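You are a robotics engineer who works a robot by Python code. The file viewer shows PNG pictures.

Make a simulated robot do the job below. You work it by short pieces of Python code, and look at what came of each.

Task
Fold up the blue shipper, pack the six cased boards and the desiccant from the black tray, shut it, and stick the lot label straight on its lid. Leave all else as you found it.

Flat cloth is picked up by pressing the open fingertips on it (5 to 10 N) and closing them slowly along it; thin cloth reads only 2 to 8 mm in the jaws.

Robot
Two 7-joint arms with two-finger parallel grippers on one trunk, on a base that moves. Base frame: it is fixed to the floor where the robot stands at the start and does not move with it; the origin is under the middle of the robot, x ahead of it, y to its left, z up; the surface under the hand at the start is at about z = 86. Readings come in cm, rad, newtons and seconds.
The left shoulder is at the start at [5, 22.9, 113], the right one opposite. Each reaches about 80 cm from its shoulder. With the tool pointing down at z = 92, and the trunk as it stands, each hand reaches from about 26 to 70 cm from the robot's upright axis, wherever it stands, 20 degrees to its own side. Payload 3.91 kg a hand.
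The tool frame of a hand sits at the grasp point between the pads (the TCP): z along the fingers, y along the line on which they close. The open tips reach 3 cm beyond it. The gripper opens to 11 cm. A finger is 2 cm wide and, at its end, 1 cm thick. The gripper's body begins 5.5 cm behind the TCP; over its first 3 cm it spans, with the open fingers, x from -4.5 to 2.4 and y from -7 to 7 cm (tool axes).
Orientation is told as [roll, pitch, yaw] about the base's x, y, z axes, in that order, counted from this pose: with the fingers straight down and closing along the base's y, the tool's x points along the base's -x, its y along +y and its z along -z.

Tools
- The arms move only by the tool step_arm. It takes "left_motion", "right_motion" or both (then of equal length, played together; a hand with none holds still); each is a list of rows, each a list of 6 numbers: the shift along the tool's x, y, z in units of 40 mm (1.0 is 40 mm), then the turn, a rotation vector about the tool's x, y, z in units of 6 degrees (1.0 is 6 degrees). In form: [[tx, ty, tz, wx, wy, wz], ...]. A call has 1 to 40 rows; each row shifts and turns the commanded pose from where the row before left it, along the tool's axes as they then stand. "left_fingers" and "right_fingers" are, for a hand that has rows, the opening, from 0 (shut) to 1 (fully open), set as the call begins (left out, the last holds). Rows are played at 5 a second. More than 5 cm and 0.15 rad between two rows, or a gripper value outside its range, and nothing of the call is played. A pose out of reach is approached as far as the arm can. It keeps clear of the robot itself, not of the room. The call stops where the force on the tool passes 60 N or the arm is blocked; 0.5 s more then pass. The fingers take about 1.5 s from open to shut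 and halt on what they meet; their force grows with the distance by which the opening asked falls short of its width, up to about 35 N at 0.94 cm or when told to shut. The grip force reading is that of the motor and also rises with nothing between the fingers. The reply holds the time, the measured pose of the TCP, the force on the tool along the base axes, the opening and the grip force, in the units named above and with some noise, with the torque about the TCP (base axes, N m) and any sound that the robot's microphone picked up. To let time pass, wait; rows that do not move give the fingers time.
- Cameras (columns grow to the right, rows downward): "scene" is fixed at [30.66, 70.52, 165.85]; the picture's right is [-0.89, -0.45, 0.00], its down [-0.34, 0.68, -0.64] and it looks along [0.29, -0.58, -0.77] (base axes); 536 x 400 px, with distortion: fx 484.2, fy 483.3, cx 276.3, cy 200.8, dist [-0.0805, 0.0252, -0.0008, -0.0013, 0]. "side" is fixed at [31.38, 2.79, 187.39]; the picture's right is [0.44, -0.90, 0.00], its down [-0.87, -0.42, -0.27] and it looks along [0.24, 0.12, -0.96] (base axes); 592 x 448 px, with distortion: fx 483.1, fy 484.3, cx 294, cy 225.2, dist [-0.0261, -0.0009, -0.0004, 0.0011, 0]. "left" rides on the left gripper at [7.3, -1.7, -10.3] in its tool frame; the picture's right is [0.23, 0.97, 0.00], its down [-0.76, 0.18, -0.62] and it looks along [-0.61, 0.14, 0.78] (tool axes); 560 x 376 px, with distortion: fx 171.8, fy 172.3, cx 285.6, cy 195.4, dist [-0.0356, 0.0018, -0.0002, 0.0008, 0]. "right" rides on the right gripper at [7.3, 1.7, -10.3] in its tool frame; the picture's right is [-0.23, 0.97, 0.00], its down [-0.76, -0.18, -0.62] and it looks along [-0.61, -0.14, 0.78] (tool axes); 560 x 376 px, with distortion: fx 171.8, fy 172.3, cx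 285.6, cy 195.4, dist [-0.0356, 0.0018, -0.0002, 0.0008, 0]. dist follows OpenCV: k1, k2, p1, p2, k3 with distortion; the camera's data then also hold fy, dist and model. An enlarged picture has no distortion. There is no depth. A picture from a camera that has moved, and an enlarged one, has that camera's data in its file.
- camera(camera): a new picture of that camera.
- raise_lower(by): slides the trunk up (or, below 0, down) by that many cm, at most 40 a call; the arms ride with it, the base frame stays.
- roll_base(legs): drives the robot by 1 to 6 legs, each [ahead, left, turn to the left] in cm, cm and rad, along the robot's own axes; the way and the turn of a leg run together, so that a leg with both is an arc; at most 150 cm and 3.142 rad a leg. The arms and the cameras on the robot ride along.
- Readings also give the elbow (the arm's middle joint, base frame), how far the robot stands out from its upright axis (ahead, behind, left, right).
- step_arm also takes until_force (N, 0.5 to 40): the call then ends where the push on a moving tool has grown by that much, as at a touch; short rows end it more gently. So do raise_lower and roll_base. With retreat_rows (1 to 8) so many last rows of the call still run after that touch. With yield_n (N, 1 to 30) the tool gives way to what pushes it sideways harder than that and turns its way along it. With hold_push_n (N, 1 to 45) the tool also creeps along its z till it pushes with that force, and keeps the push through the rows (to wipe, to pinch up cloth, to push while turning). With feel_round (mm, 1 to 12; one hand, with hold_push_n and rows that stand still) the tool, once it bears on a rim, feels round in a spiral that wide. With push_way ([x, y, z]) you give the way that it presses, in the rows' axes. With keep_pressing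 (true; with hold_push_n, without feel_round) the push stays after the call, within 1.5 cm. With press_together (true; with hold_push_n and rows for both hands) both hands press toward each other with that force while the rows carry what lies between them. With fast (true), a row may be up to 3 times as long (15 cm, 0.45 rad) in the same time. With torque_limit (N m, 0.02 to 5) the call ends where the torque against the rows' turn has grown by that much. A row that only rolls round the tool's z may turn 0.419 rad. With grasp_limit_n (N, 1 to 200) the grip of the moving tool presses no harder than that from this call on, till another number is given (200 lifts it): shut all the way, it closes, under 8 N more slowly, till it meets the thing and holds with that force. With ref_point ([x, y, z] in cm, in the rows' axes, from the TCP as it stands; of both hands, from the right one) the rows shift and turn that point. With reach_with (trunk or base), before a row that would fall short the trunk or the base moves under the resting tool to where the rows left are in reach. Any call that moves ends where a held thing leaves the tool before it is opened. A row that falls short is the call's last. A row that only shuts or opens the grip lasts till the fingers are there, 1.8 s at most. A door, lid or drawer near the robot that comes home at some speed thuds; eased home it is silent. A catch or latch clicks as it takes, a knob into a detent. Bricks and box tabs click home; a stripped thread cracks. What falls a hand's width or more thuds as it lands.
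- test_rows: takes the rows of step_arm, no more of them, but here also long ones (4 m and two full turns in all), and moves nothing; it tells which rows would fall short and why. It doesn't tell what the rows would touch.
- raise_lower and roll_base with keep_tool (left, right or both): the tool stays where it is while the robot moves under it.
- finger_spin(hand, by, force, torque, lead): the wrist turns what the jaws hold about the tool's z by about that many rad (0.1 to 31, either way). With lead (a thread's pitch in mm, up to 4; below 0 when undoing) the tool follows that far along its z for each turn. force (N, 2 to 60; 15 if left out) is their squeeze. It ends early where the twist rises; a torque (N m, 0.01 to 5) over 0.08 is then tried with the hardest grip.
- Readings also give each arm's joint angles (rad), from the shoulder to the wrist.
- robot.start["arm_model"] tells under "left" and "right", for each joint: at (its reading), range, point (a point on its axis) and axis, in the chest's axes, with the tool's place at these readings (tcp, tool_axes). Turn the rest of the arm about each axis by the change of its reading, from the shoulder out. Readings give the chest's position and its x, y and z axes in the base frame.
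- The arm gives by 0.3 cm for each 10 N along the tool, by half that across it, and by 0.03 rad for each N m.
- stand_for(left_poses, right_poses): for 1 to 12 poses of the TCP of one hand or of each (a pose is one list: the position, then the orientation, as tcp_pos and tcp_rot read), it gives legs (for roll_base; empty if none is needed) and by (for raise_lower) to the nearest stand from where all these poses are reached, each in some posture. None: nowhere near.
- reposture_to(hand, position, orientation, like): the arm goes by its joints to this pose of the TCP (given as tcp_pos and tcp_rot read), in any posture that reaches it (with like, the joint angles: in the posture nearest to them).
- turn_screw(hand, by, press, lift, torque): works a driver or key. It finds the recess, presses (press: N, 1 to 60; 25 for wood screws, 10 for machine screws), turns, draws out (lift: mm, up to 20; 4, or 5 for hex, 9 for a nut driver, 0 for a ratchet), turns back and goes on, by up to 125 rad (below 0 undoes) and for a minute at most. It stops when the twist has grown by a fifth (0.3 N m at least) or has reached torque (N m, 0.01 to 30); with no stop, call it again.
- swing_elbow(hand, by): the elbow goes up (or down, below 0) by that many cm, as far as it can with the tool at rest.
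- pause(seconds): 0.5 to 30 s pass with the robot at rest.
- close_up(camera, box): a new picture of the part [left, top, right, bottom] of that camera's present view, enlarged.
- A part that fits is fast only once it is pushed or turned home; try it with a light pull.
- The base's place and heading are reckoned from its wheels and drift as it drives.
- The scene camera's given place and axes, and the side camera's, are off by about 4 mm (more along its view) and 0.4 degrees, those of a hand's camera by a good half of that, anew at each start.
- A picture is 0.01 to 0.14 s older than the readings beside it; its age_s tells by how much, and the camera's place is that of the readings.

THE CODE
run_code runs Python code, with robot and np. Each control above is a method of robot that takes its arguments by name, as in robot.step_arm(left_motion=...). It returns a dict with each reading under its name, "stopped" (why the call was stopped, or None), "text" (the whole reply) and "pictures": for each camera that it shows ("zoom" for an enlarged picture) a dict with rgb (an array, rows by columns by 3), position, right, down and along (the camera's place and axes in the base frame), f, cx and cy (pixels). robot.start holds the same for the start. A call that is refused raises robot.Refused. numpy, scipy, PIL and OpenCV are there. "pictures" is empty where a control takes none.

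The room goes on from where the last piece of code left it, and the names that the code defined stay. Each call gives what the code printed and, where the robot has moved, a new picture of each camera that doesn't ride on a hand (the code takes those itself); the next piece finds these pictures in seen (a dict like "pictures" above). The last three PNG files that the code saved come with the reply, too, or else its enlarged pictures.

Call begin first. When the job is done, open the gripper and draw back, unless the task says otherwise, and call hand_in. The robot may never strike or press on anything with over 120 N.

Request:
begin()

```text
The code runs in /workdir/runs/start0.
t: 0.0
left_tcp_pos: [32.77, 25.82, 107.57]
left_tcp_rot: [-0.001, 0.0, 0.0]
left_ft_force: [0.4, 0.4, 0.6]
left_moment: [0.0, 0.02, -0.02]
left_grip_width: 11.0
left_grip_force: 0.0
left_joint angles: [-0.286, 2.213, 0.578, 2.211, -0.949, 1.375, -2.285]
left_elbow: [11.98, 47.16, 131.2]
right_tcp_pos: [41.55, -2.78, 114.0]
right_tcp_rot: [0.002, 0.0, 0.001]
right_ft_force: [0.2, 0.7, -0.7]
right_moment: [0.02, 0.01, 0.05]
right_grip_width: 11.0
right_grip_force: 0.0
right_joint angles: [1.873, 0.288, -1.309, 1.555, -1.269, 1.909, -1.782]
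right_elbow: [33.54, -29.83, 122.6]
trunk travel left (down, up): [-35.0, 15.3]
robot x, y, heading: [-0.17, 0.14, 0.002]
stands out: [46.0, 29.5, 54.4, 36.3]
chest position: [0.02, 0.06, 113.01]
chest axes: [[1.0, 0.0, 0.0], [0.0, 1.0, 0.0], [0.0, 0.0, 1.0]]
at 0 s; pictures: scene, side
```

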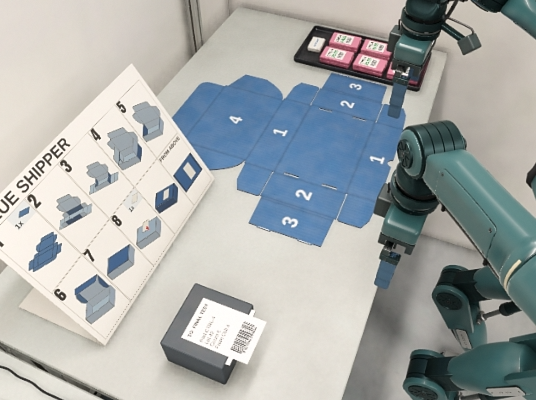

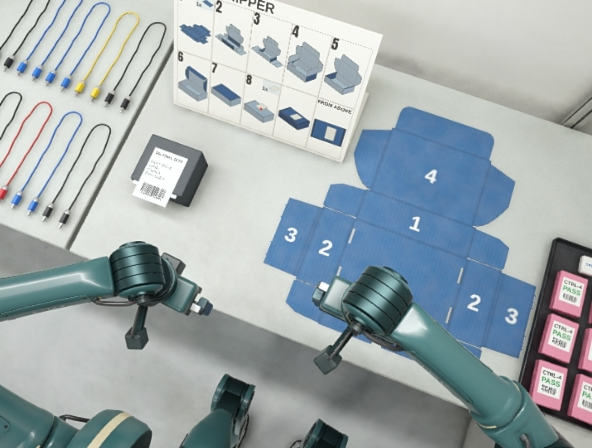

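```python
from PIL import Image
import cv2, os
def save(p,name,scale=1):
    a=p['rgb'] if isinstance(p,dict) else p
    im=Image.fromarray(np.asarray(a).astype(np.uint8))
    if scale!=1: im=im.resize((int(im.width*scale),int(im.height*scale)),Image.LANCZOS)
    im.save(name)
print(robot.start.keys())
r=robot.close_up(camera='side',box=[165,0,390,170])
print(r['pictures']['zoom']['rgb'].shape)
save(r['pictures']['zoom'],'a.png')
r=robot.close_up(camera='scene',box=[0,60,220,350])
save(r['pictures']['zoom'],'b.png')
r=robot.close_up(camera='side',box=[250,90,592,448])
save(r['pictures']['zoom'],'c.png')
print(robot.start['arm_model'])
print({k:v for k,v in r['pictures']['zoom'].items() if k!='rgb'})
```

```text
dict_keys(['stopped', 'text', 't', 'left_tcp_pos', 'left_tcp_rot', 'left_ft_force', 'left_moment', 'left_grip_width', 'left_grip_force', 'left_joint angles', 'left_elbow', 'right_tcp_pos', 'right_tcp_rot', 'right_ft_force', 'right_moment', 'right_grip_width', 'right_grip_force', 'right_joint angles', 'right_elbow', 'trunk travel left (down, up)', 'robot x, y, heading', 'stands out', 'chest position', 'chest axes', 'pictures', 'arm_model'])
(450, 592, 3)
{'left': {'at': [-0.28554, 2.2122, 0.5784, 2.21081, -0.94981, 1.37462, -2.28516], 'range': [[-1.15192, 2.96706], [-0.40143, 2.56563], [-2.56563, 2.56563], [0.03491, 2.51327], [-2.86234, 2.86234], [-2.00713, 2.00713], [-3.00197, 3.00197]], 'point': [[5.0, 16.46, 0.0], [5.0, 22.9, 0.0], [6.57, 30.35, 5.34], [12.08, 47.08, 18.17], [19.63, 40.87, 17.44], [32.74, 25.75, 13.46], [32.74, 25.75, 7.96]], 'axis': [[0.0, -1.0, 0.0], [0.9595, 0.0, -0.2817], [-0.1686, -0.8012, -0.5741], [0.3355, 0.501, -0.7977], [-0.6428, 0.7408, 0.195], [0.7553, 0.6553, 0.0], [0.0, 0.0, 1.0]], 'slides': [False, False, False, False, False, False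, False], 'tcp': [32.74, 25.75, -5.54], 'tool_axes': [[-1.0, -0.0002, 0.0], [-0.0002, 1.0, 0.0], [0.0, 0.0, -1.0]]}, 'right': {'at': [1.87326, 0.28763, -1.30882, 1.55509, -1.26885, 1.90939, -1.7825], 'range': [[-1.15192, 2.96706], [-0.40143, 2.56563], [-2.56563, 2.56563], [0.03491, 2.51327], [-2.86234, 2.86234], [-2.00713, 2.00713], [-3.00197, 3.00197]], 'point': [[5.0, -16.46, 0.0], [5.0, -22.9, 0.0], [13.51, -25.54, 2.66], [33.75, -29.84, 9.51], [37.48, -21.59, 13.27], [41.53, -2.79, 20.07], [41.54, -2.78, 14.57]], 'axis': [[0.0, -1.0, 0.0], [0.2979, 0.0, -0.9546], [0.9154, -0.2837, 0.2857], [-0.3579, -0.2483, 0.9002], [0.1988, 0.9216, 0.3332], [-0.9775, 0.2109, -0.0001], [0.0004, 0.001, -1.0]], 'slides': [False, False, False, False, False, False, False], 'tcp': [41.54, -2.77, 1.07], 'tool_axes': [[-1.0, 0.0008, -0.0004], [0.0008, 1.0, 0.001], [0.0004, 0.001, -1.0]]}}
{'position': array([ 31.38,   2.79, 187.39]), 'right': array([ 0.4357, -0.9001,  0.    ]), 'down': array([-0.8673, -0.4198, -0.2676]), 'along': array([ 0.2409,  0.1166, -0.9635]), 'f': 601.1, 'cx': 211.8, 'cy': 169.4, 'age_s': 0.06}
at 0 s; pictures: a.png, b.png, c.png
```

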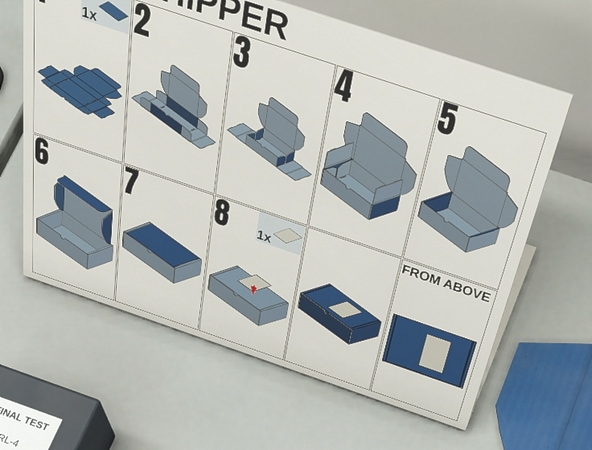

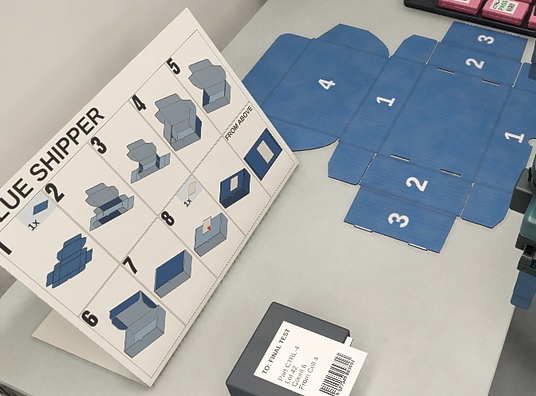

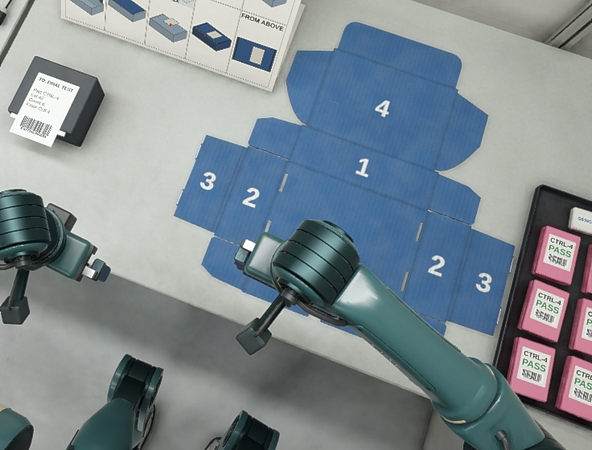

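```python
ims=[]
for b in ([170,0,260,68],[245,15,335,83],[295,25,385,93],[170,48,260,116],[235,70,325,138],[275,85,365,153]):
    r=robot.close_up(camera='side',box=b); ims.append(r['pictures']['zoom']['rgb'])
print([i.shape for i in ims])
save(np.hstack(ims[0:2]),'a.png');save(np.hstack(ims[2:4]),'b.png');save(np.hstack(ims[4:6]),'c.png')
```

```text
[(450, 592, 3), (450, 592, 3), (450, 592, 3), (450, 592, 3), (450, 592, 3), (450, 592, 3)]
at 0 s; pictures: a.png, b.png, c.png
```

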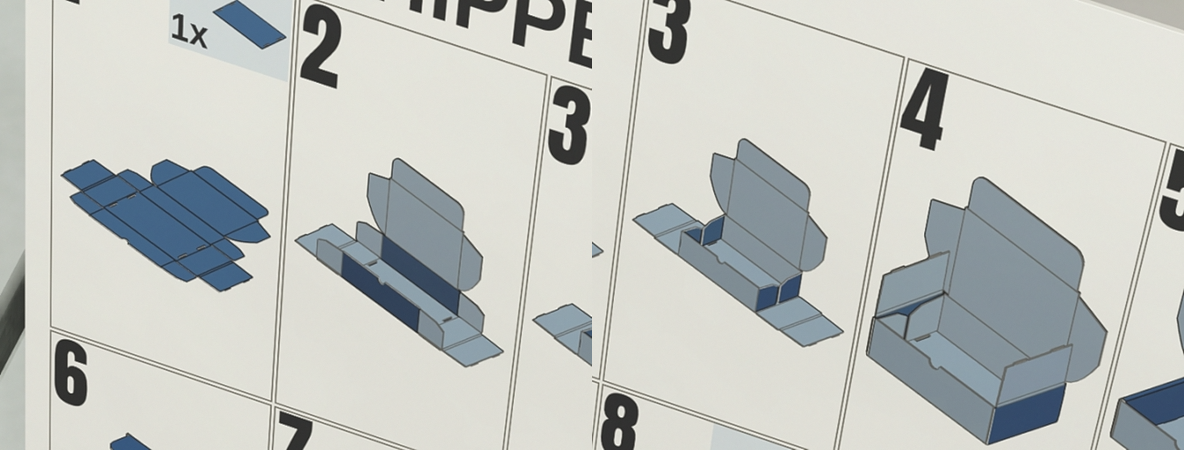

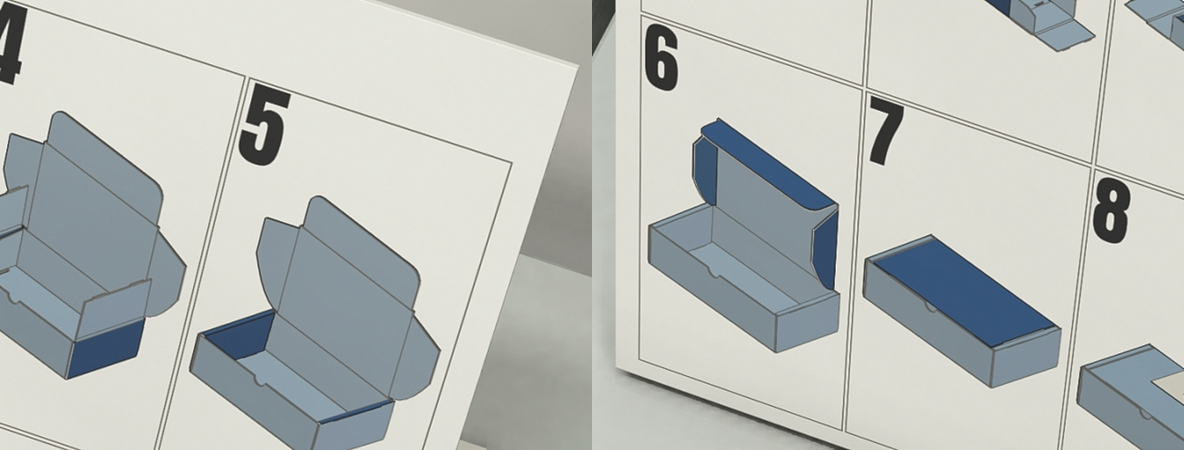

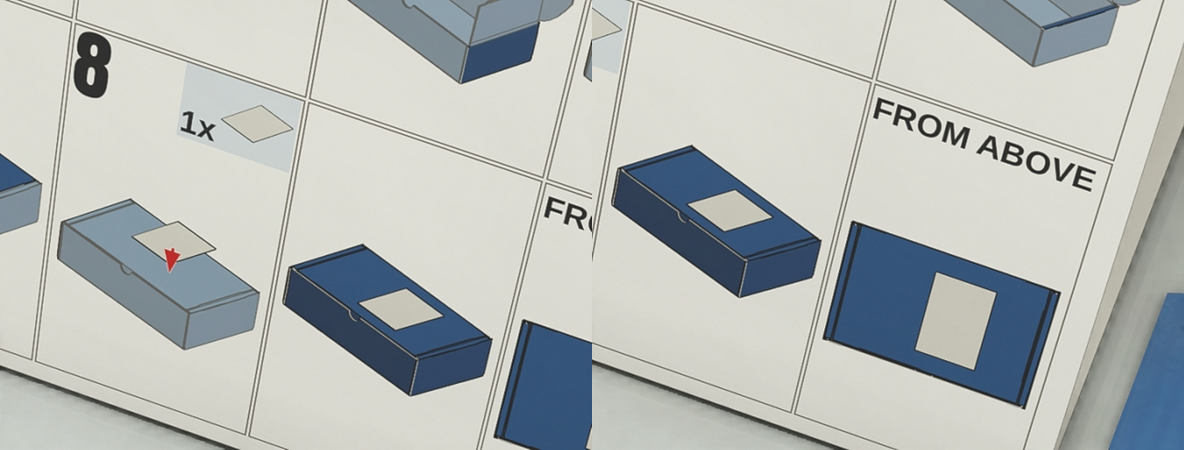

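```python
from scipy.spatial.transform import Rotation as Rot, Slerp
from PIL import ImageDraw
R0=np.diag([-1.,1,-1])
S={}
def upd(r):
    for k,v in r.items():
        if k not in('pictures','arm_model'): S[k]=v
    return r
upd(robot.start)
def rpy2R(a): return Rot.from_euler('xyz',a).as_matrix()@R0
def R2rpy(R): return Rot.from_matrix(R@R0.T).as_euler('xyz')
def pose(h): return np.array(S[h+'_tcp_pos'],float), rpy2R(S[h+'_tcp_rot'])
def camK(p):
    fx=p['f']; fy=p.get('fy',fx)
    return np.array([[fx,0,p['cx']],[0,fy,p['cy']],[0,0,1.]]), np.array(p.get('dist',[0,0,0,0,0]),float)
def camR(p): return np.array([p['right'],p['down'],p['along']],float)
def ray(p,uv):
    K,d=camK(p); n=cv2.undistortPoints(np.array([[uv]],float),K,d)[0,0]
    v=camR(p).T@np.array([n[0],n[1],1]); return np.array(p['position'],float), v/np.linalg.norm(v)
def onz(p,uv,z):
    o,v=ray(p,uv); return o+v*(z-o[2])/v[2]
def proj(p,P):
    K,d=camK(p); P=np.atleast_2d(np.array(P,float)); Q=(P-np.array(p['position']))@camR(p).T
    return cv2.projectPoints(Q.reshape(-1,1,3),np.zeros(3),np.zeros(3),K,d)[0].reshape(-1,2)
def tri(obs):
    A=np.zeros((3,3));b=np.zeros(3)
    rs=[ray(p,uv) for p,uv in obs]
    for o,v in rs:
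        M=np.eye(3)-np.outer(v,v);A+=M;b+=M@o
    X=np.linalg.solve(A,b)
    return X,[float(np.linalg.norm(np.cross(X-o,v))) for o,v in rs]
print({k:v for k,v in robot.start['pictures']['side'].items() if k!='rgb'})
p=robot.start['pictures']['side']
for n,uv in dict(tuckL=(404,107),tuckR=(494,134),l3a=(290,198),l3b=(265,264),r3a=(535,283),r3b=(518,357),frontL=(287,305),tray=(555,238),label=(155,178),signR=(343,162),signL=(174,105),edge1=(70,250),edge2=(400,378)).items():
    print(n,onz(p,uv,86).round(1))
```

```text
{'position': array([ 31.38,   2.79, 187.39]), 'right': array([ 0.4357, -0.9001,  0.    ]), 'down': array([-0.8673, -0.4198, -0.2676]), 'along': array([ 0.2409,  0.1166, -0.9635]), 'f': 483.1, 'cx': 294.0, 'cy': 225.2, 'fy': 484.3, 'dist': array([-0.0261, -0.0009, -0.0004,  0.0011,  0.    ]), 'model': 'radial', 'age_s': 0.06}
tuckL [93.7  4.4 86. ]
tuckR [ 96.5 -17.   86. ]
l3a [62.  18.6 86. ]
l3b [46.3 16.9 86. ]
r3a [ 67.6 -36.4  86. ]
r3b [ 51.6 -38.1  86. ]
frontL [40.6  8.9 86. ]
tray [ 78.9 -37.3  86. ]
label [53.  47.9 86. ]
signR [74.9 11.5 86. ]
signL [70.7 53.2 86. ]
edge1 [30.6 56.3 86. ]
edge2 [ 37.4 -18.   86. ]
at 0 s; pictures: none, as the robot has not moved
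```

```python
def rows_between(p0,Ra,p1,Rb,n):
    rows=[];rv=Rot.from_matrix(Ra.T@Rb).as_rotvec()/n
    dp=(np.array(p1,float)-p0)/n; R=Ra.copy(); dR=Rot.from_rotvec(rv).as_matrix()
    for i in range(n):
        rows.append(list(R.T@dp/4.0)+list(rv/np.radians(6))); R=R@dR
    return rows
def nsteps(p0,Ra,p1,Rb,step,astep):
    d=np.linalg.norm(np.array(p1,float)-p0); a=np.linalg.norm(Rot.from_matrix(Ra.T@Rb).as_rotvec())
    return max(1,int(np.ceil(max(d/step,a/astep)-1e-9)))
def path_rows(h,wps,step=3.0,astep=0.12,start=None):
    p,R=pose(h) if start is None else start; rows=[]
    for w in wps:
        p1=np.array(w[0],float); R1=R if w[1] is None else w[1]
        n=w[2] if len(w)>2 else nsteps(p,R,p1,R1,step,astep)
        rows+=rows_between(p,R,p1,R1,n); p,R=p1,R1
    return rows
def rep(r,hs=('left','right')):
    for h in hs:
        print(h,'p',np.round(r[h+'_tcp_pos'],2),'rpy',np.round(np.degrees(r[h+'_tcp_rot']),1),'F',r[h+'_ft_force'],'M',r[h+'_moment'],'w',r[h+'_grip_width'],'g',r[h+'_grip_force'])
    if r.get('stopped'): print('STOPPED:',r['stopped'])
    for k in r:
        if 'sound' in k or 'heard' in k: print(k,r[k])
def go(h,wps,fing=None,step=3.0,astep=0.12,quiet=False,**kw):
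    rows=path_rows(h,wps,step,astep)
    while rows:
        a={h+'_motion':[[float(x) for x in q] for q in rows[:40]]}; rows=rows[40:]
        if fing is not None: a[h+'_fingers']=fing
        r=upd(robot.step_arm(**a,**kw))
        if r.get('stopped'): break
    if not quiet: rep(r,(h,))
    return r
def mv(h,p,R=None,**kw): return go(h,[(p,R)],**kw)
def cam(c): return robot.camera(camera=c)['pictures'][c]
def zoom(c,box): return robot.close_up(camera=c,box=[int(b) for b in box])['pictures']['zoom']
r=mv('right',[38,-40,118],rpy2R([0,0,0]))
print(r['text'])
save(cam('right'),'a.png',2);save(cam('left'),'b.png',2)
```

```text
right p [ 37.75 -39.99 118.11] rpy [0.2 0.  0.1] F [-1.0, 0.0, -0.1] M [0.01, -0.01, 0.03] w 11.0 g 0.1
t: 3.1
left_tcp_pos: [32.78, 25.82, 107.57]
left_tcp_rot: [-0.001, 0.0, 0.0]
left_ft_force: [0.5, -0.4, 0.0]
left_moment: [0.0, 0.03, 0.0]
left_grip_width: 11.0
left_grip_force: 0.0
left_joint angles: [-0.286, 2.211, 0.578, 2.211, -0.949, 1.374, -2.285]
left_elbow: [11.98, 47.16, 131.2]
right_tcp_pos: [37.75, -39.99, 118.11]
right_tcp_rot: [0.004, 0.0, 0.001]
right_ft_force: [-1.0, 0.0, -0.1]
right_moment: [0.01, -0.01, 0.03]
right_grip_width: 11.0
right_grip_force: 0.1
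right_joint angles: [2.515, 1.189, -1.972, 1.658, -1.178, 2.019, -2.649]
right_elbow: [13.39, -50.97, 123.44]
right joints allow a turn about the tool's z of: [5.76, -0.349]
trunk travel left (down, up): [-35.0, 15.3]
robot x, y, heading: [-0.17, 0.14, 0.002]
stands out: [42.5, 29.5, 54.4, 57.4]
chest position: [0.03, 0.06, 113.03]
chest axes: [[1.0, 0.0, -0.0001], [0.0, 1.0, 0.0], [0.0001, 0.0, 1.0]]
at 3 s; pictures: scene, side, a.png, b.png
```

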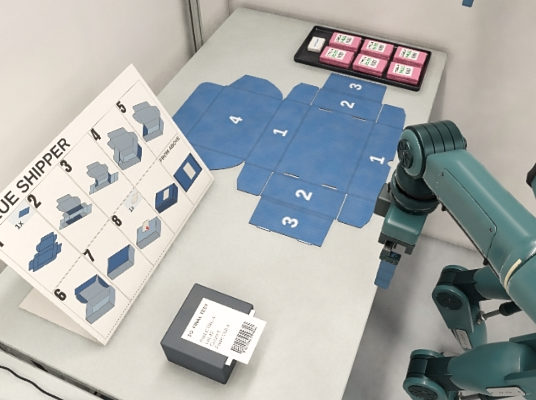

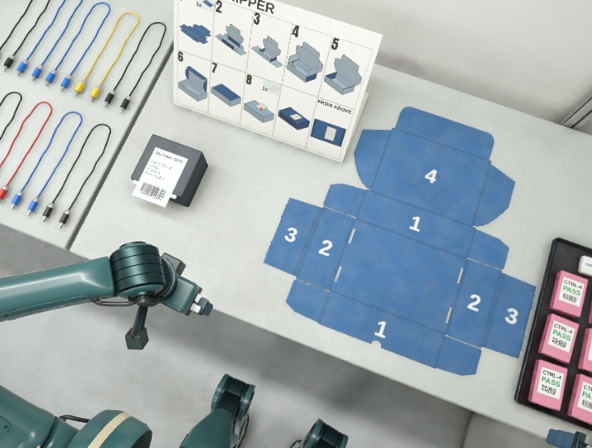

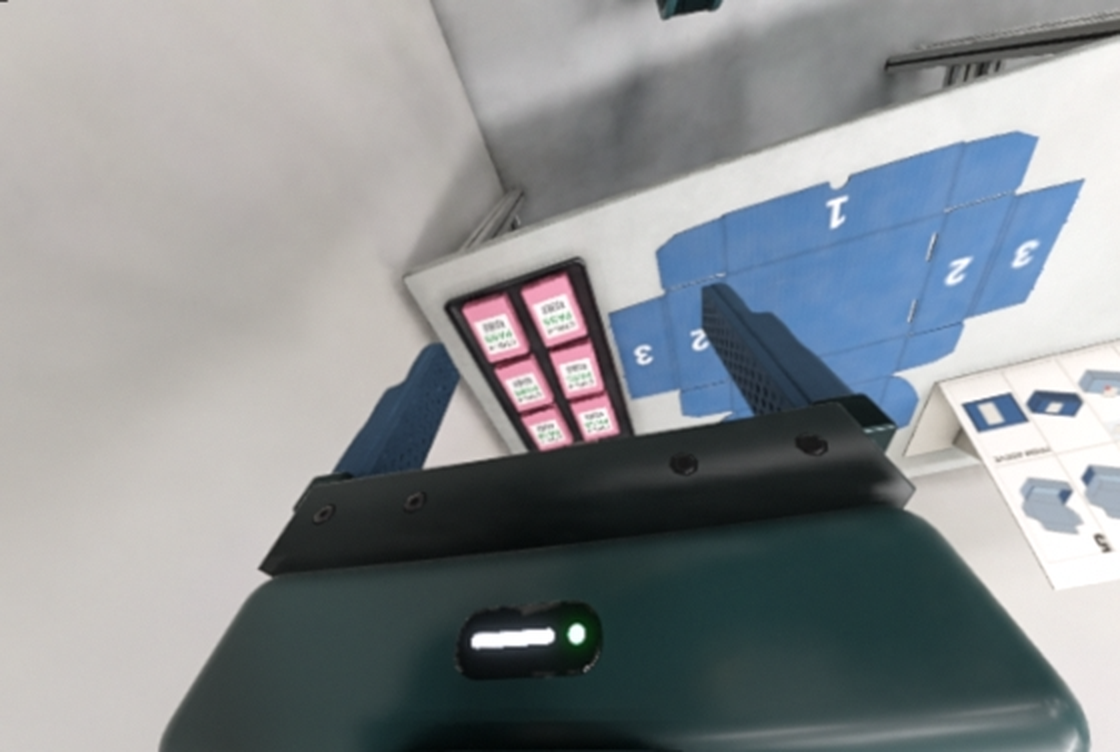

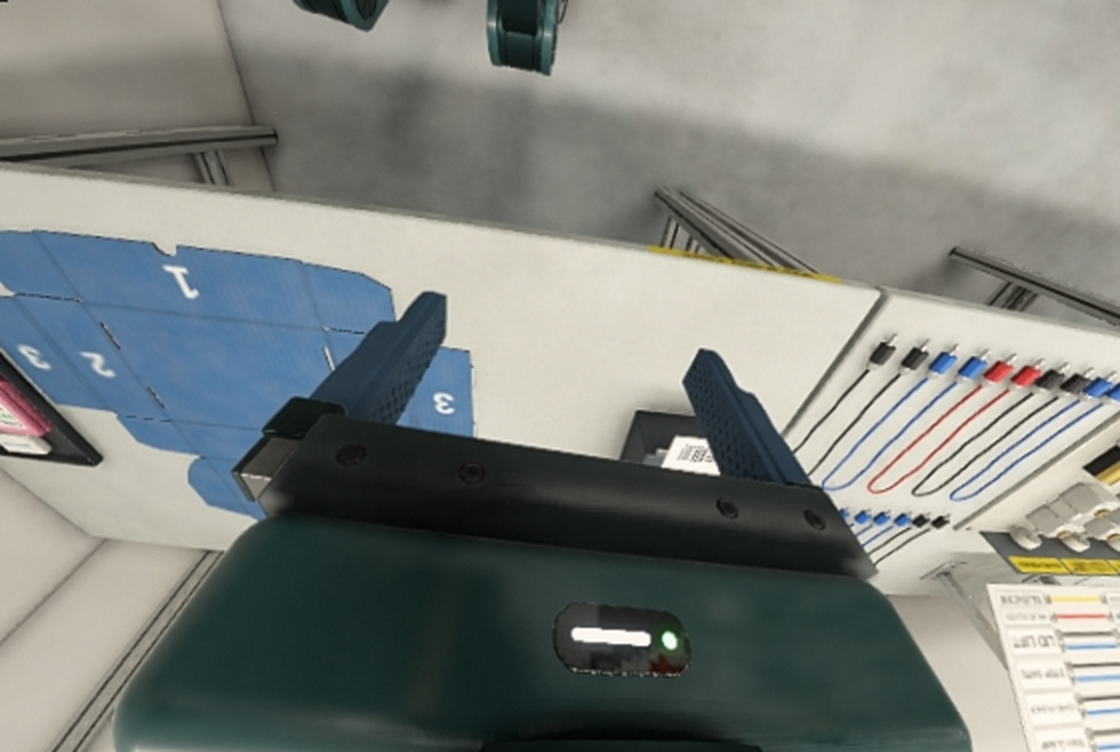

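```python
def ortho(p,x0,x1,y0,y1,z,ppc=16,grid=5,O=None,th=0.0):
    # picture: up=+x, right=-y ; optional local frame (origin O, heading th)
    H=int((x1-x0)*ppc);W=int((y1-y0)*ppc)
    xs=x1-(np.arange(H)+.5)/ppc; ys=y1-(np.arange(W)+.5)/ppc
    X,Y=np.meshgrid(xs,ys,indexing='ij')
    if O is not None:
        X,Y=O[0]+np.cos(th)*X-np.sin(th)*Y,O[1]+np.sin(th)*X+np.cos(th)*Y
    P=np.stack([X.ravel(),Y.ravel(),np.full(X.size,z)],1)
    K,d=camK(p);Q=(P-np.array(p['position']))@camR(p).T
    a=Q[:,0]/Q[:,2];b=Q[:,1]/Q[:,2];r2=a*a+b*b;k=1+d[0]*r2+d[1]*r2*r2
    a2=a*k+2*d[2]*a*b+d[3]*(r2+2*a*a);b2=b*k+d[2]*(r2+2*b*b)+2*d[3]*a*b
    u=(K[0,0]*a2+K[0,2]);v=(K[1,1]*b2+K[1,2]);u[Q[:,2]<=0.1]=-9
    im=cv2.remap(np.ascontiguousarray(p['rgb']).astype(np.uint8),u.reshape(H,W).astype(np.float32),v.reshape(H,W).astype(np.float32),cv2.INTER_CUBIC)
    im=Image.fromarray(im)
    if grid:
        D=ImageDraw.Draw(im)
        for x in np.arange(np.ceil(x0/grid)*grid,x1,grid):
            for y in np.arange(np.ceil(y0/grid)*grid,y1,grid):
                c=((y1-y)*ppc,(x1-x)*ppc);D.line([c[0]-3,c[1],c[0]+3,c[1]],fill=(255,0,0));D.line([c[0],c[1]-3,c[0],c[1]+3],fill=(255,0,0))
            D.text((1,(x1-x)*ppc-5),'%g'%x,fill=(255,0,0))
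        for y in np.arange(np.ceil(y0/grid)*grid,y1,grid): D.text(((y1-y)*ppc-5,1),'%g'%y,fill=(255,0,0))
    return np.array(im)
zs=zoom('side',[255,95,545,385]); zc=zoom('scene',[165,60,415,255])
save(ortho(zs,35,100,-42,23,86),'a.png'); save(ortho(zc,35,100,-42,23,86),'b.png')
save(zoom('side',[255,180,375,330]),'c.png',2)
```

```text
at 3 s; pictures: a.png, b.png, c.png
```

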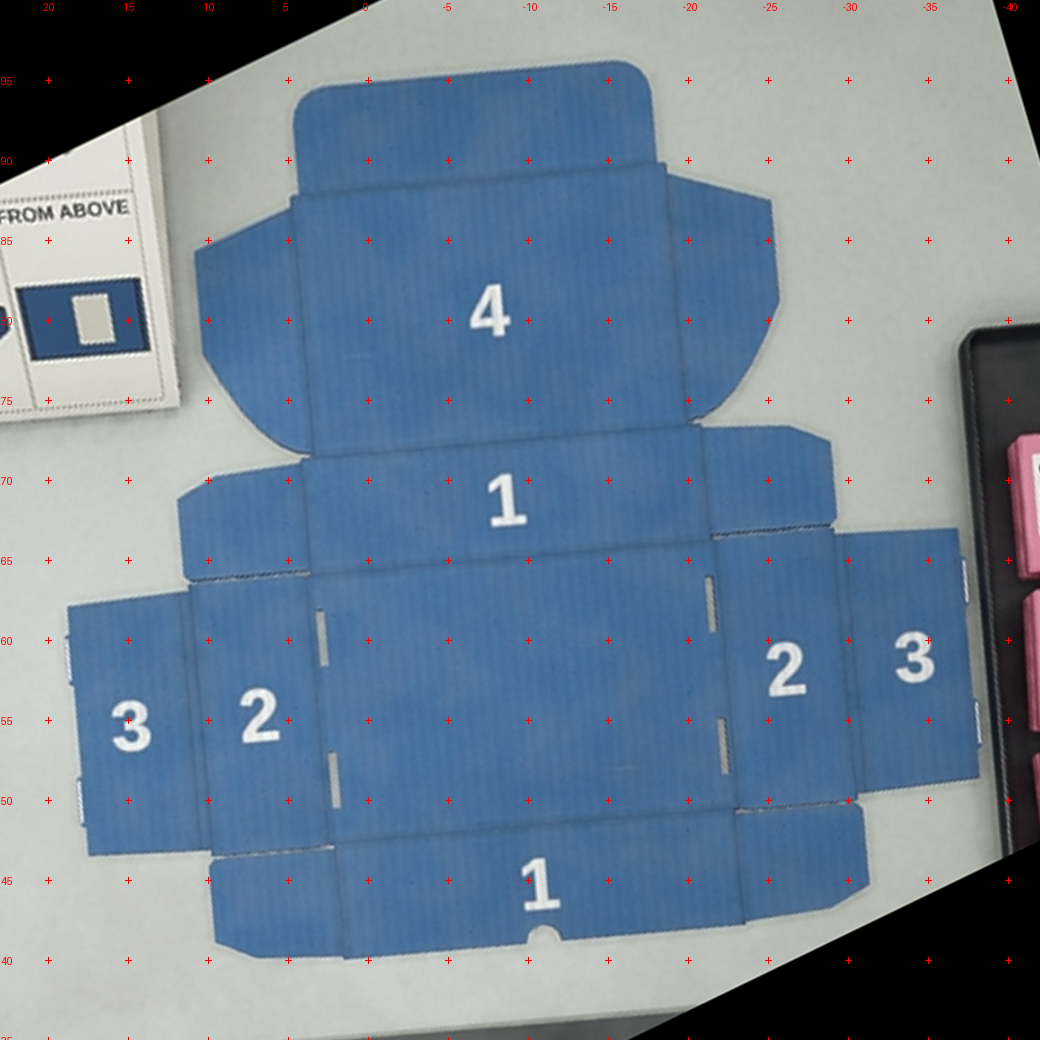

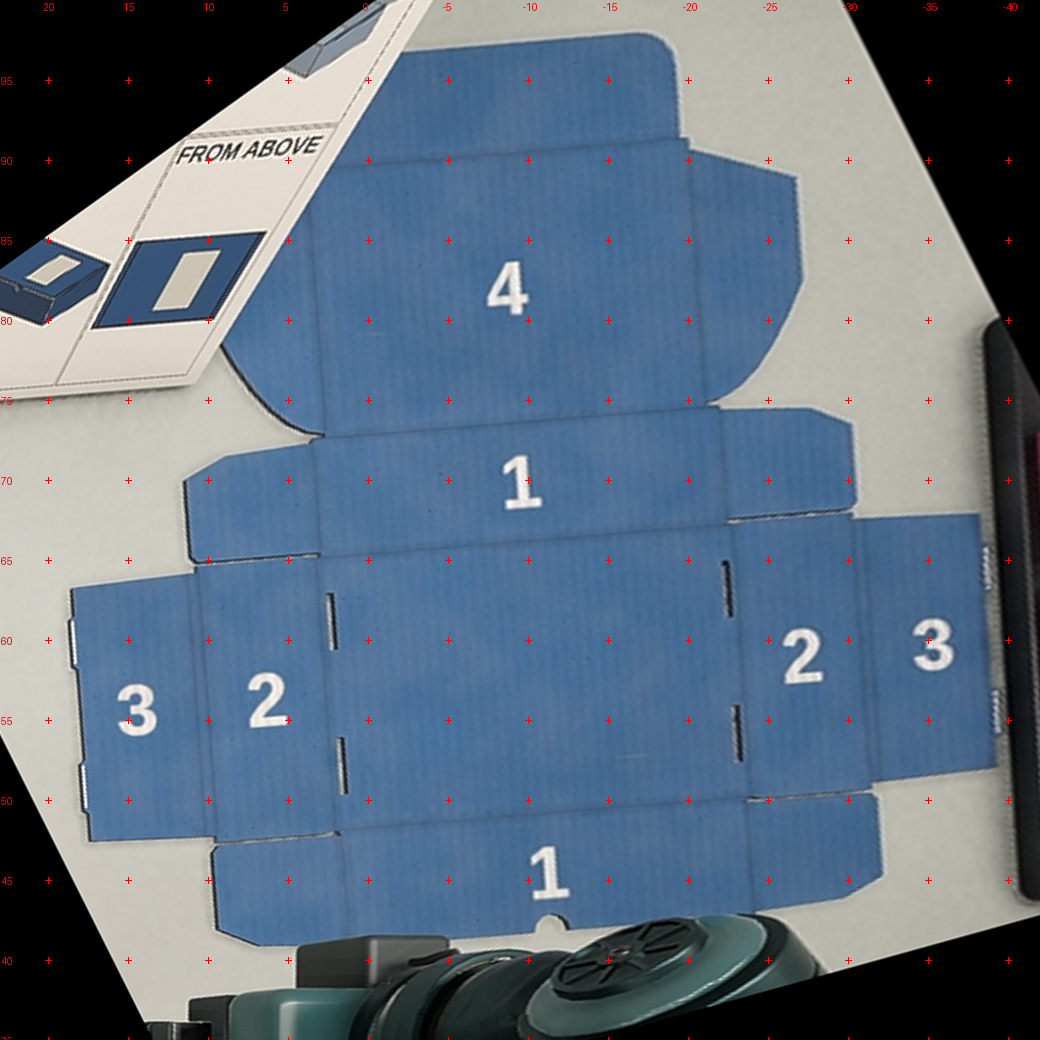

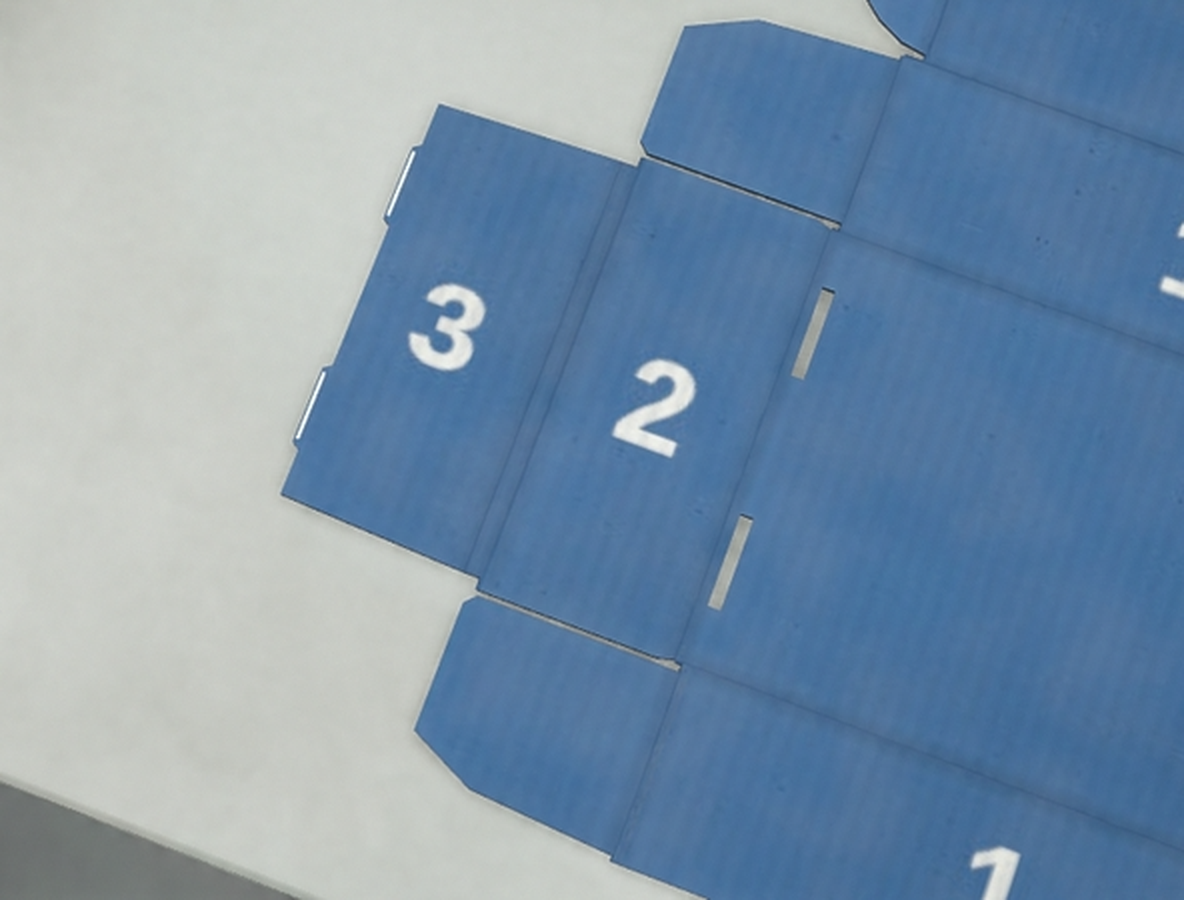

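```python
save(zoom('scene',[230,160,380,255]),'a.png',2)
save(zoom('scene',[285,15,440,100]),'b.png',2)
save(zoom('scene',[150,275,280,390]),'c.png',2)
```

```text
at 3 s; pictures: a.png, b.png, c.png
```

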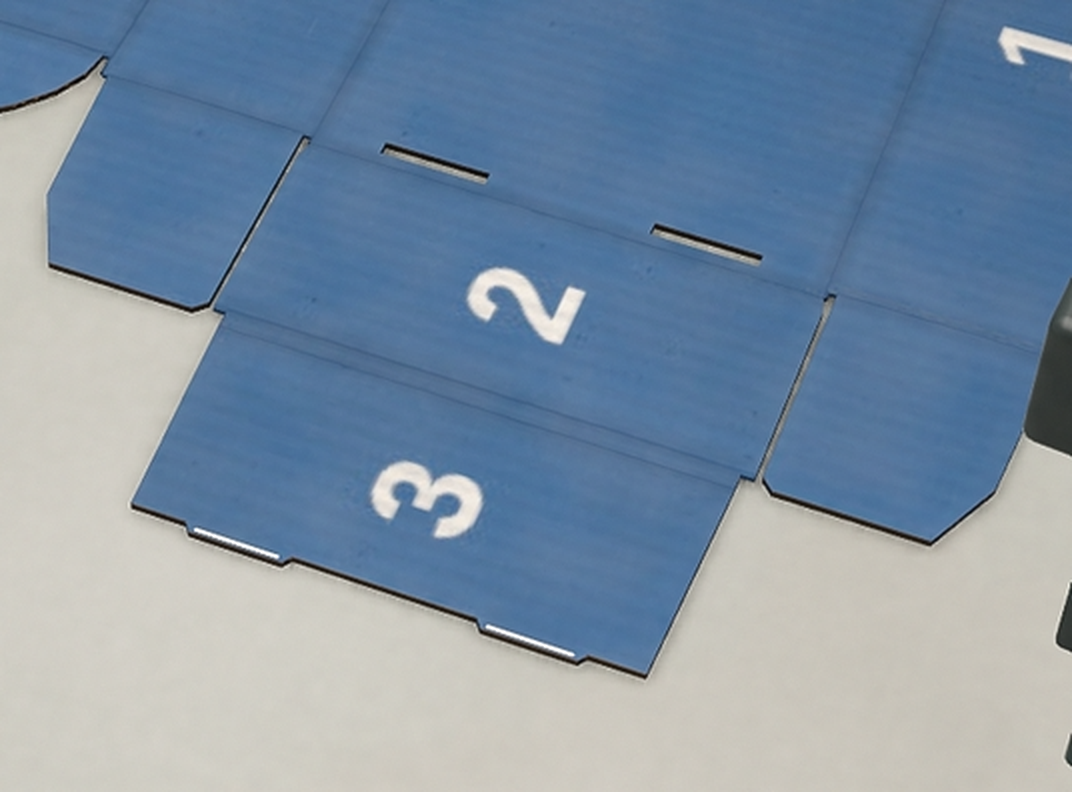

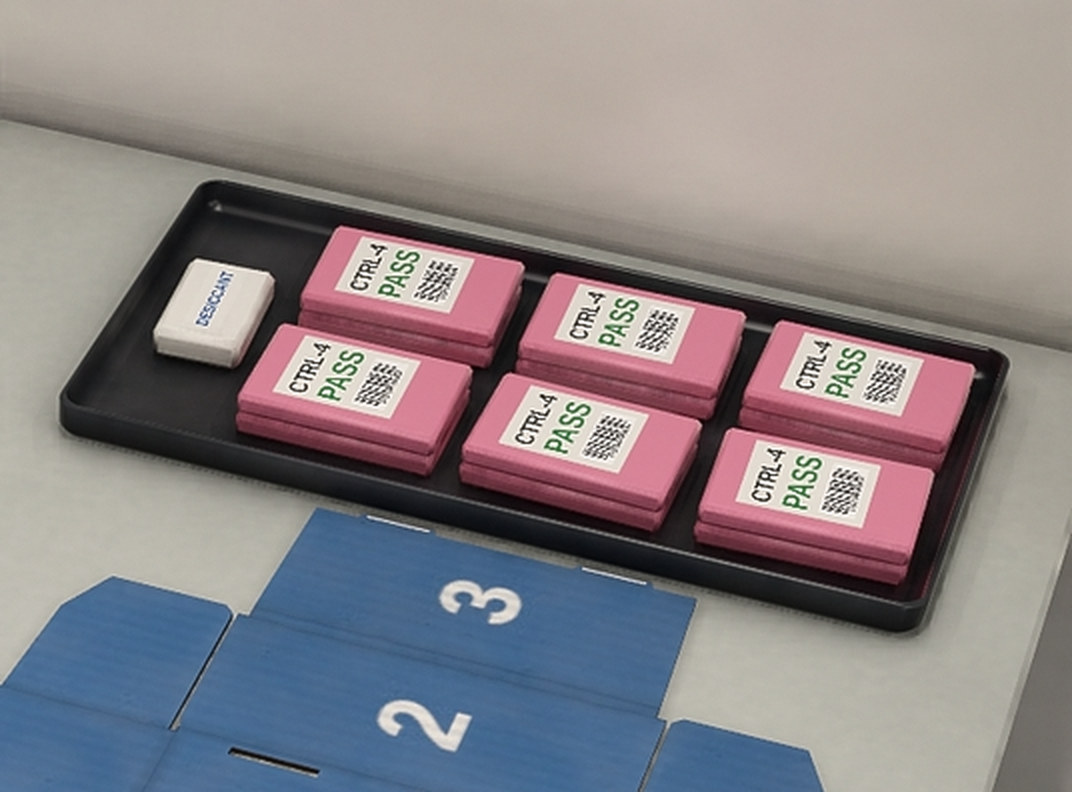

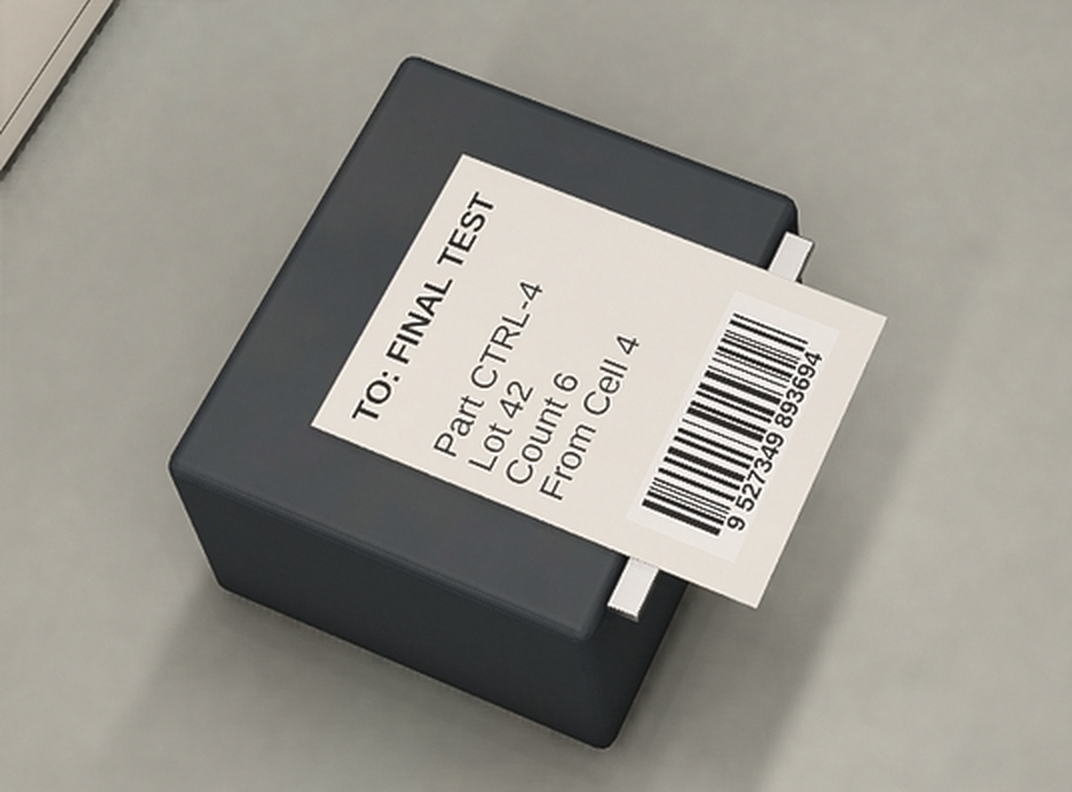

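```python
r=mv('left',[44,26,92],rpy2R([0,0,0]),fing=0.0)
r=mv('left',[44,26,87],None,step=0.25,until_force=3)
r=upd(robot.pause(seconds=0.6)); rep(r,('left',))
print(r['text'])
save(zoom('scene',[300,190,400,290]),'a.png',2)
save(cam('left'),'b.png',2)
```

```text
left p [43.89 25.92 91.89] rpy [-0.1  0.1 -0.1] F [-0.4, -0.1, 0.7] M [0.0, -0.02, 0.02] w 0.0 g 27.6
left p [43.93 26.01 89.08] rpy [-0.1  0.   0. ] F [0.1, -0.4, 0.3] M [0.01, 0.0, 0.0] w 0.0 g 26.7
STOPPED: stopped in row 14 (left hand): the force on the tool changed by as much as was asked; the commanded pose now lies on the row's line, as far along as the tool got
left p [43.93 26.01 89.08] rpy [-0.1  0.   0. ] F [-0.7, -0.4, -0.5] M [0.02, 0.02, -0.03] w 0.0 g 27.6
t: 8.9
left_tcp_pos: [43.93, 26.01, 89.08]
left_tcp_rot: [-0.001, 0.0, 0.0]
left_ft_force: [-0.7, -0.4, -0.5]
left_mean force: [0.28, -0.05, 0.51]
left_moment: [0.02, 0.02, -0.03]
left_grip_width: 0.0
left_grip_force: 27.6
left_joint angles: [-0.946, 2.45, 0.536, 1.869, -1.204, 0.906, -2.344]
left_elbow: [25.92, 42.0, 125.92]
right_tcp_pos: [37.75, -39.98, 118.12]
right_tcp_rot: [0.002, 0.0, 0.001]
right_ft_force: [0.5, -0.1, 0.6]
right_mean force: [-0.2, 0.01, 0.21]
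right_moment: [0.02, 0.01, 0.01]
right_grip_width: 11.0
right_grip_force: 0.1
right_joint angles: [2.513, 1.189, -1.97, 1.66, -1.18, 2.019, -2.648]
right_elbow: [13.39, -50.97, 123.44]
trunk travel left (down, up): [-35.0, 15.3]
robot x, y, heading: [-0.17, 0.14, 0.002]
stands out: [49.1, 29.5, 49.3, 57.4]
chest position: [0.02, 0.06, 113.03]
chest axes: [[1.0, 0.0, 0.0], [0.0, 1.0, 0.0], [0.0, 0.0, 1.0]]
at 9 s; pictures: scene, side, a.png, b.png
```

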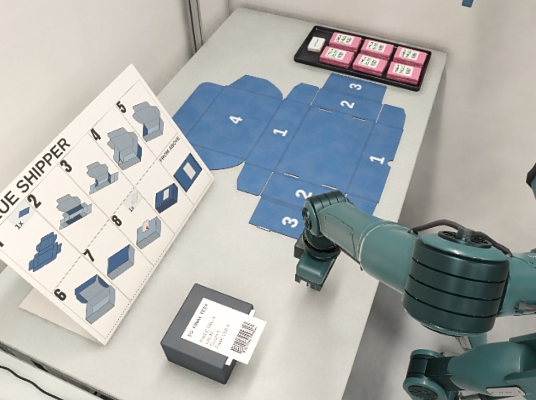

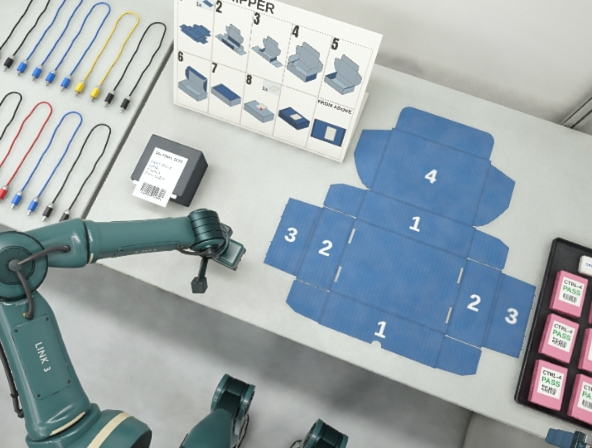

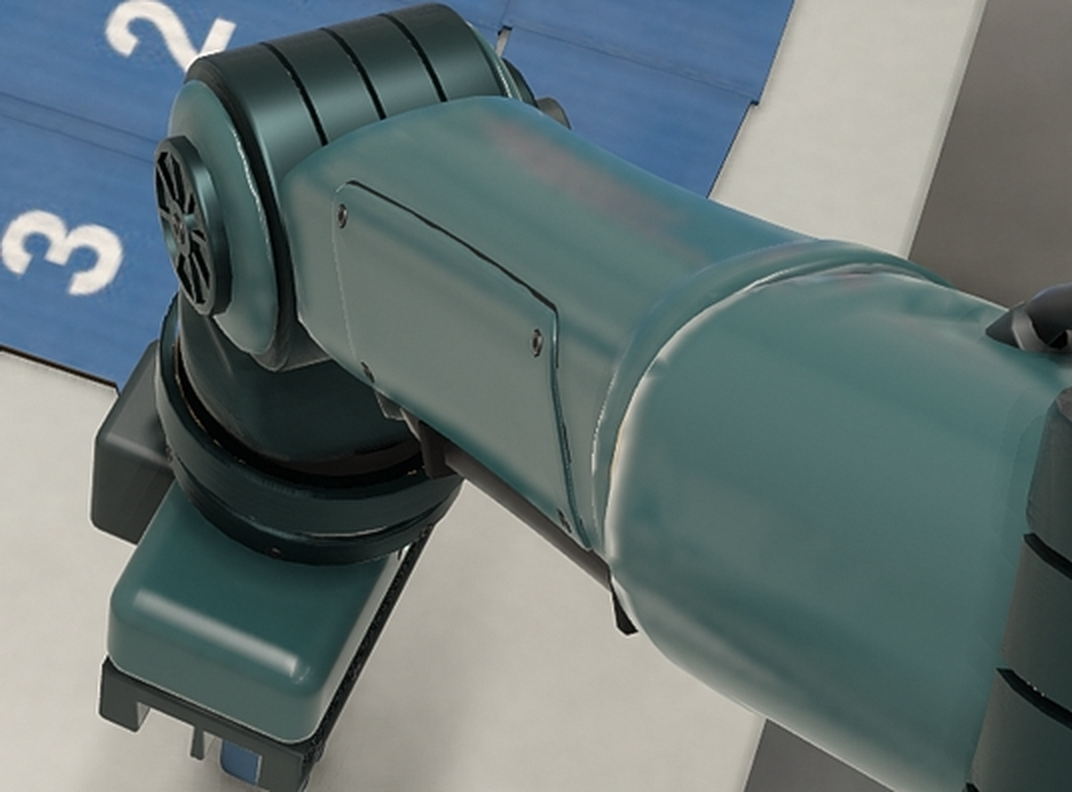

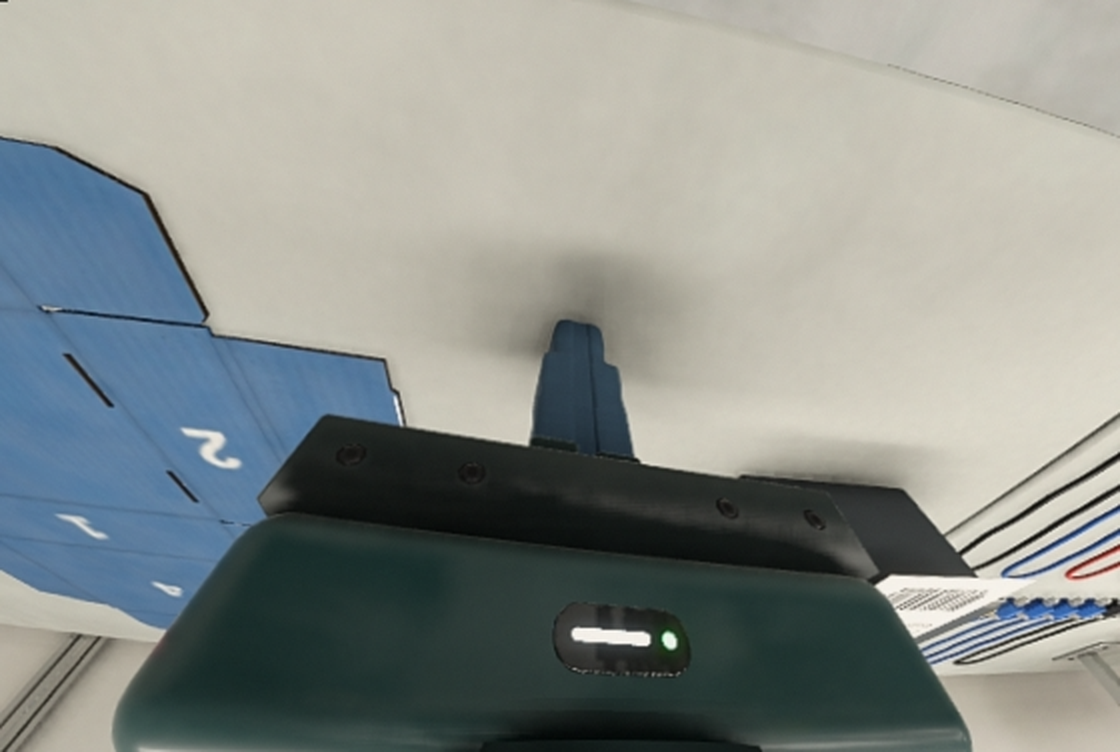

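```python
Z=[0,0,0,0,0,0]
for i in range(4):
    r=upd(robot.step_arm(left_motion=[[0,0,0.02,0,0,0],Z,Z,Z])); print(r['left_tcp_pos'],r.get('left_mean force'))
r=mv('left',[44,26,97],None)
r=mv('left',[52,8,105],rpy2R([0,np.radians(-75),0]),fing=0.25)
p,R=pose('left'); print(R.round(2))
c=proj(seen['side'],p)[0]; print(c)
z1=zoom('side',[c[0]-60,c[1]-35,c[0]+60,c[1]+85]); save(z1,'a.png',2)
c=proj(seen['scene'],p)[0]; print(c)
z2=zoom('scene',[c[0]-40,c[1]-60,c[0]+110,c[1]+60]); save(z2,'b.png',2)
print(r['text'])
```

```text
[43.93, 26.01, 89.08] [-0.2, 0.83, 2.59]
[43.93, 26.01, 89.08] [-1.37, 1.99, 5.2]
[43.93, 26.01, 89.08] [-0.71, 0.82, 4.94]
[43.93, 26.01, 89.08] [-0.96, 0.75, 7.22]
left p [44.15 25.75 96.52] rpy [-0.1  0.   0. ] F [0.6, -0.1, -1.2] M [0.02, 0.01, -0.01] w 0.0 g 27.3
left p [ 50.87  10.68 104.  ] rpy [  0.2 -65.3   0. ] F [0.3, -0.4, -0.3] M [-0.02, -0.04, -0.03] w 2.79 g 0.0
[[-0.42 -0.    0.91]
 [-0.    1.    0.  ]
 [-0.91  0.   -0.42]]
[301.81218093 237.02686102]
[324.45063277 156.02459661]
t: 16.0
left_tcp_pos: [50.87, 10.68, 104.0]
left_tcp_rot: [0.003, -1.14, 0.0]
left_ft_force: [0.3, -0.4, -0.3]
left_moment: [-0.02, -0.04, -0.03]
left_grip_width: 2.79
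left_grip_force: 0.0
left_joint angles: [-1.159, 2.562, 1.105, 2.203, -2.601, 1.367, -1.243]
left_elbow: [29.92, 38.49, 122.93]
left hand out of reach, approached as far as the arm can: row 10 (row 10: joint 1, 2 at its end (1 is at the shoulder); short by 0.9 cm and 0.052 rad)
right_tcp_pos: [37.74, -39.97, 118.11]
right_tcp_rot: [0.002, 0.0, 0.001]
right_ft_force: [-0.5, -0.2, -1.1]
right_moment: [-0.03, 0.02, -0.03]
right_grip_width: 11.0
right_grip_force: 0.0
right_joint angles: [2.513, 1.187, -1.969, 1.658, -1.18, 2.021, -2.649]
right_elbow: [13.39, -50.97, 123.44]
left joints allow a turn about the tool's z of: [1.745, -4.189]
trunk travel left (down, up): [-35.0, 15.3]
robot x, y, heading: [-0.17, 0.14, 0.002]
stands out: [54.0, 29.5, 45.2, 57.4]
chest position: [-0.03, 0.02, 112.97]
chest axes: [[1.0, 0.0, 0.0], [0.0, 1.0, -0.0001], [0.0, 0.0001, 1.0]]
at 16 s; pictures: scene, side, a.png, b.png
```

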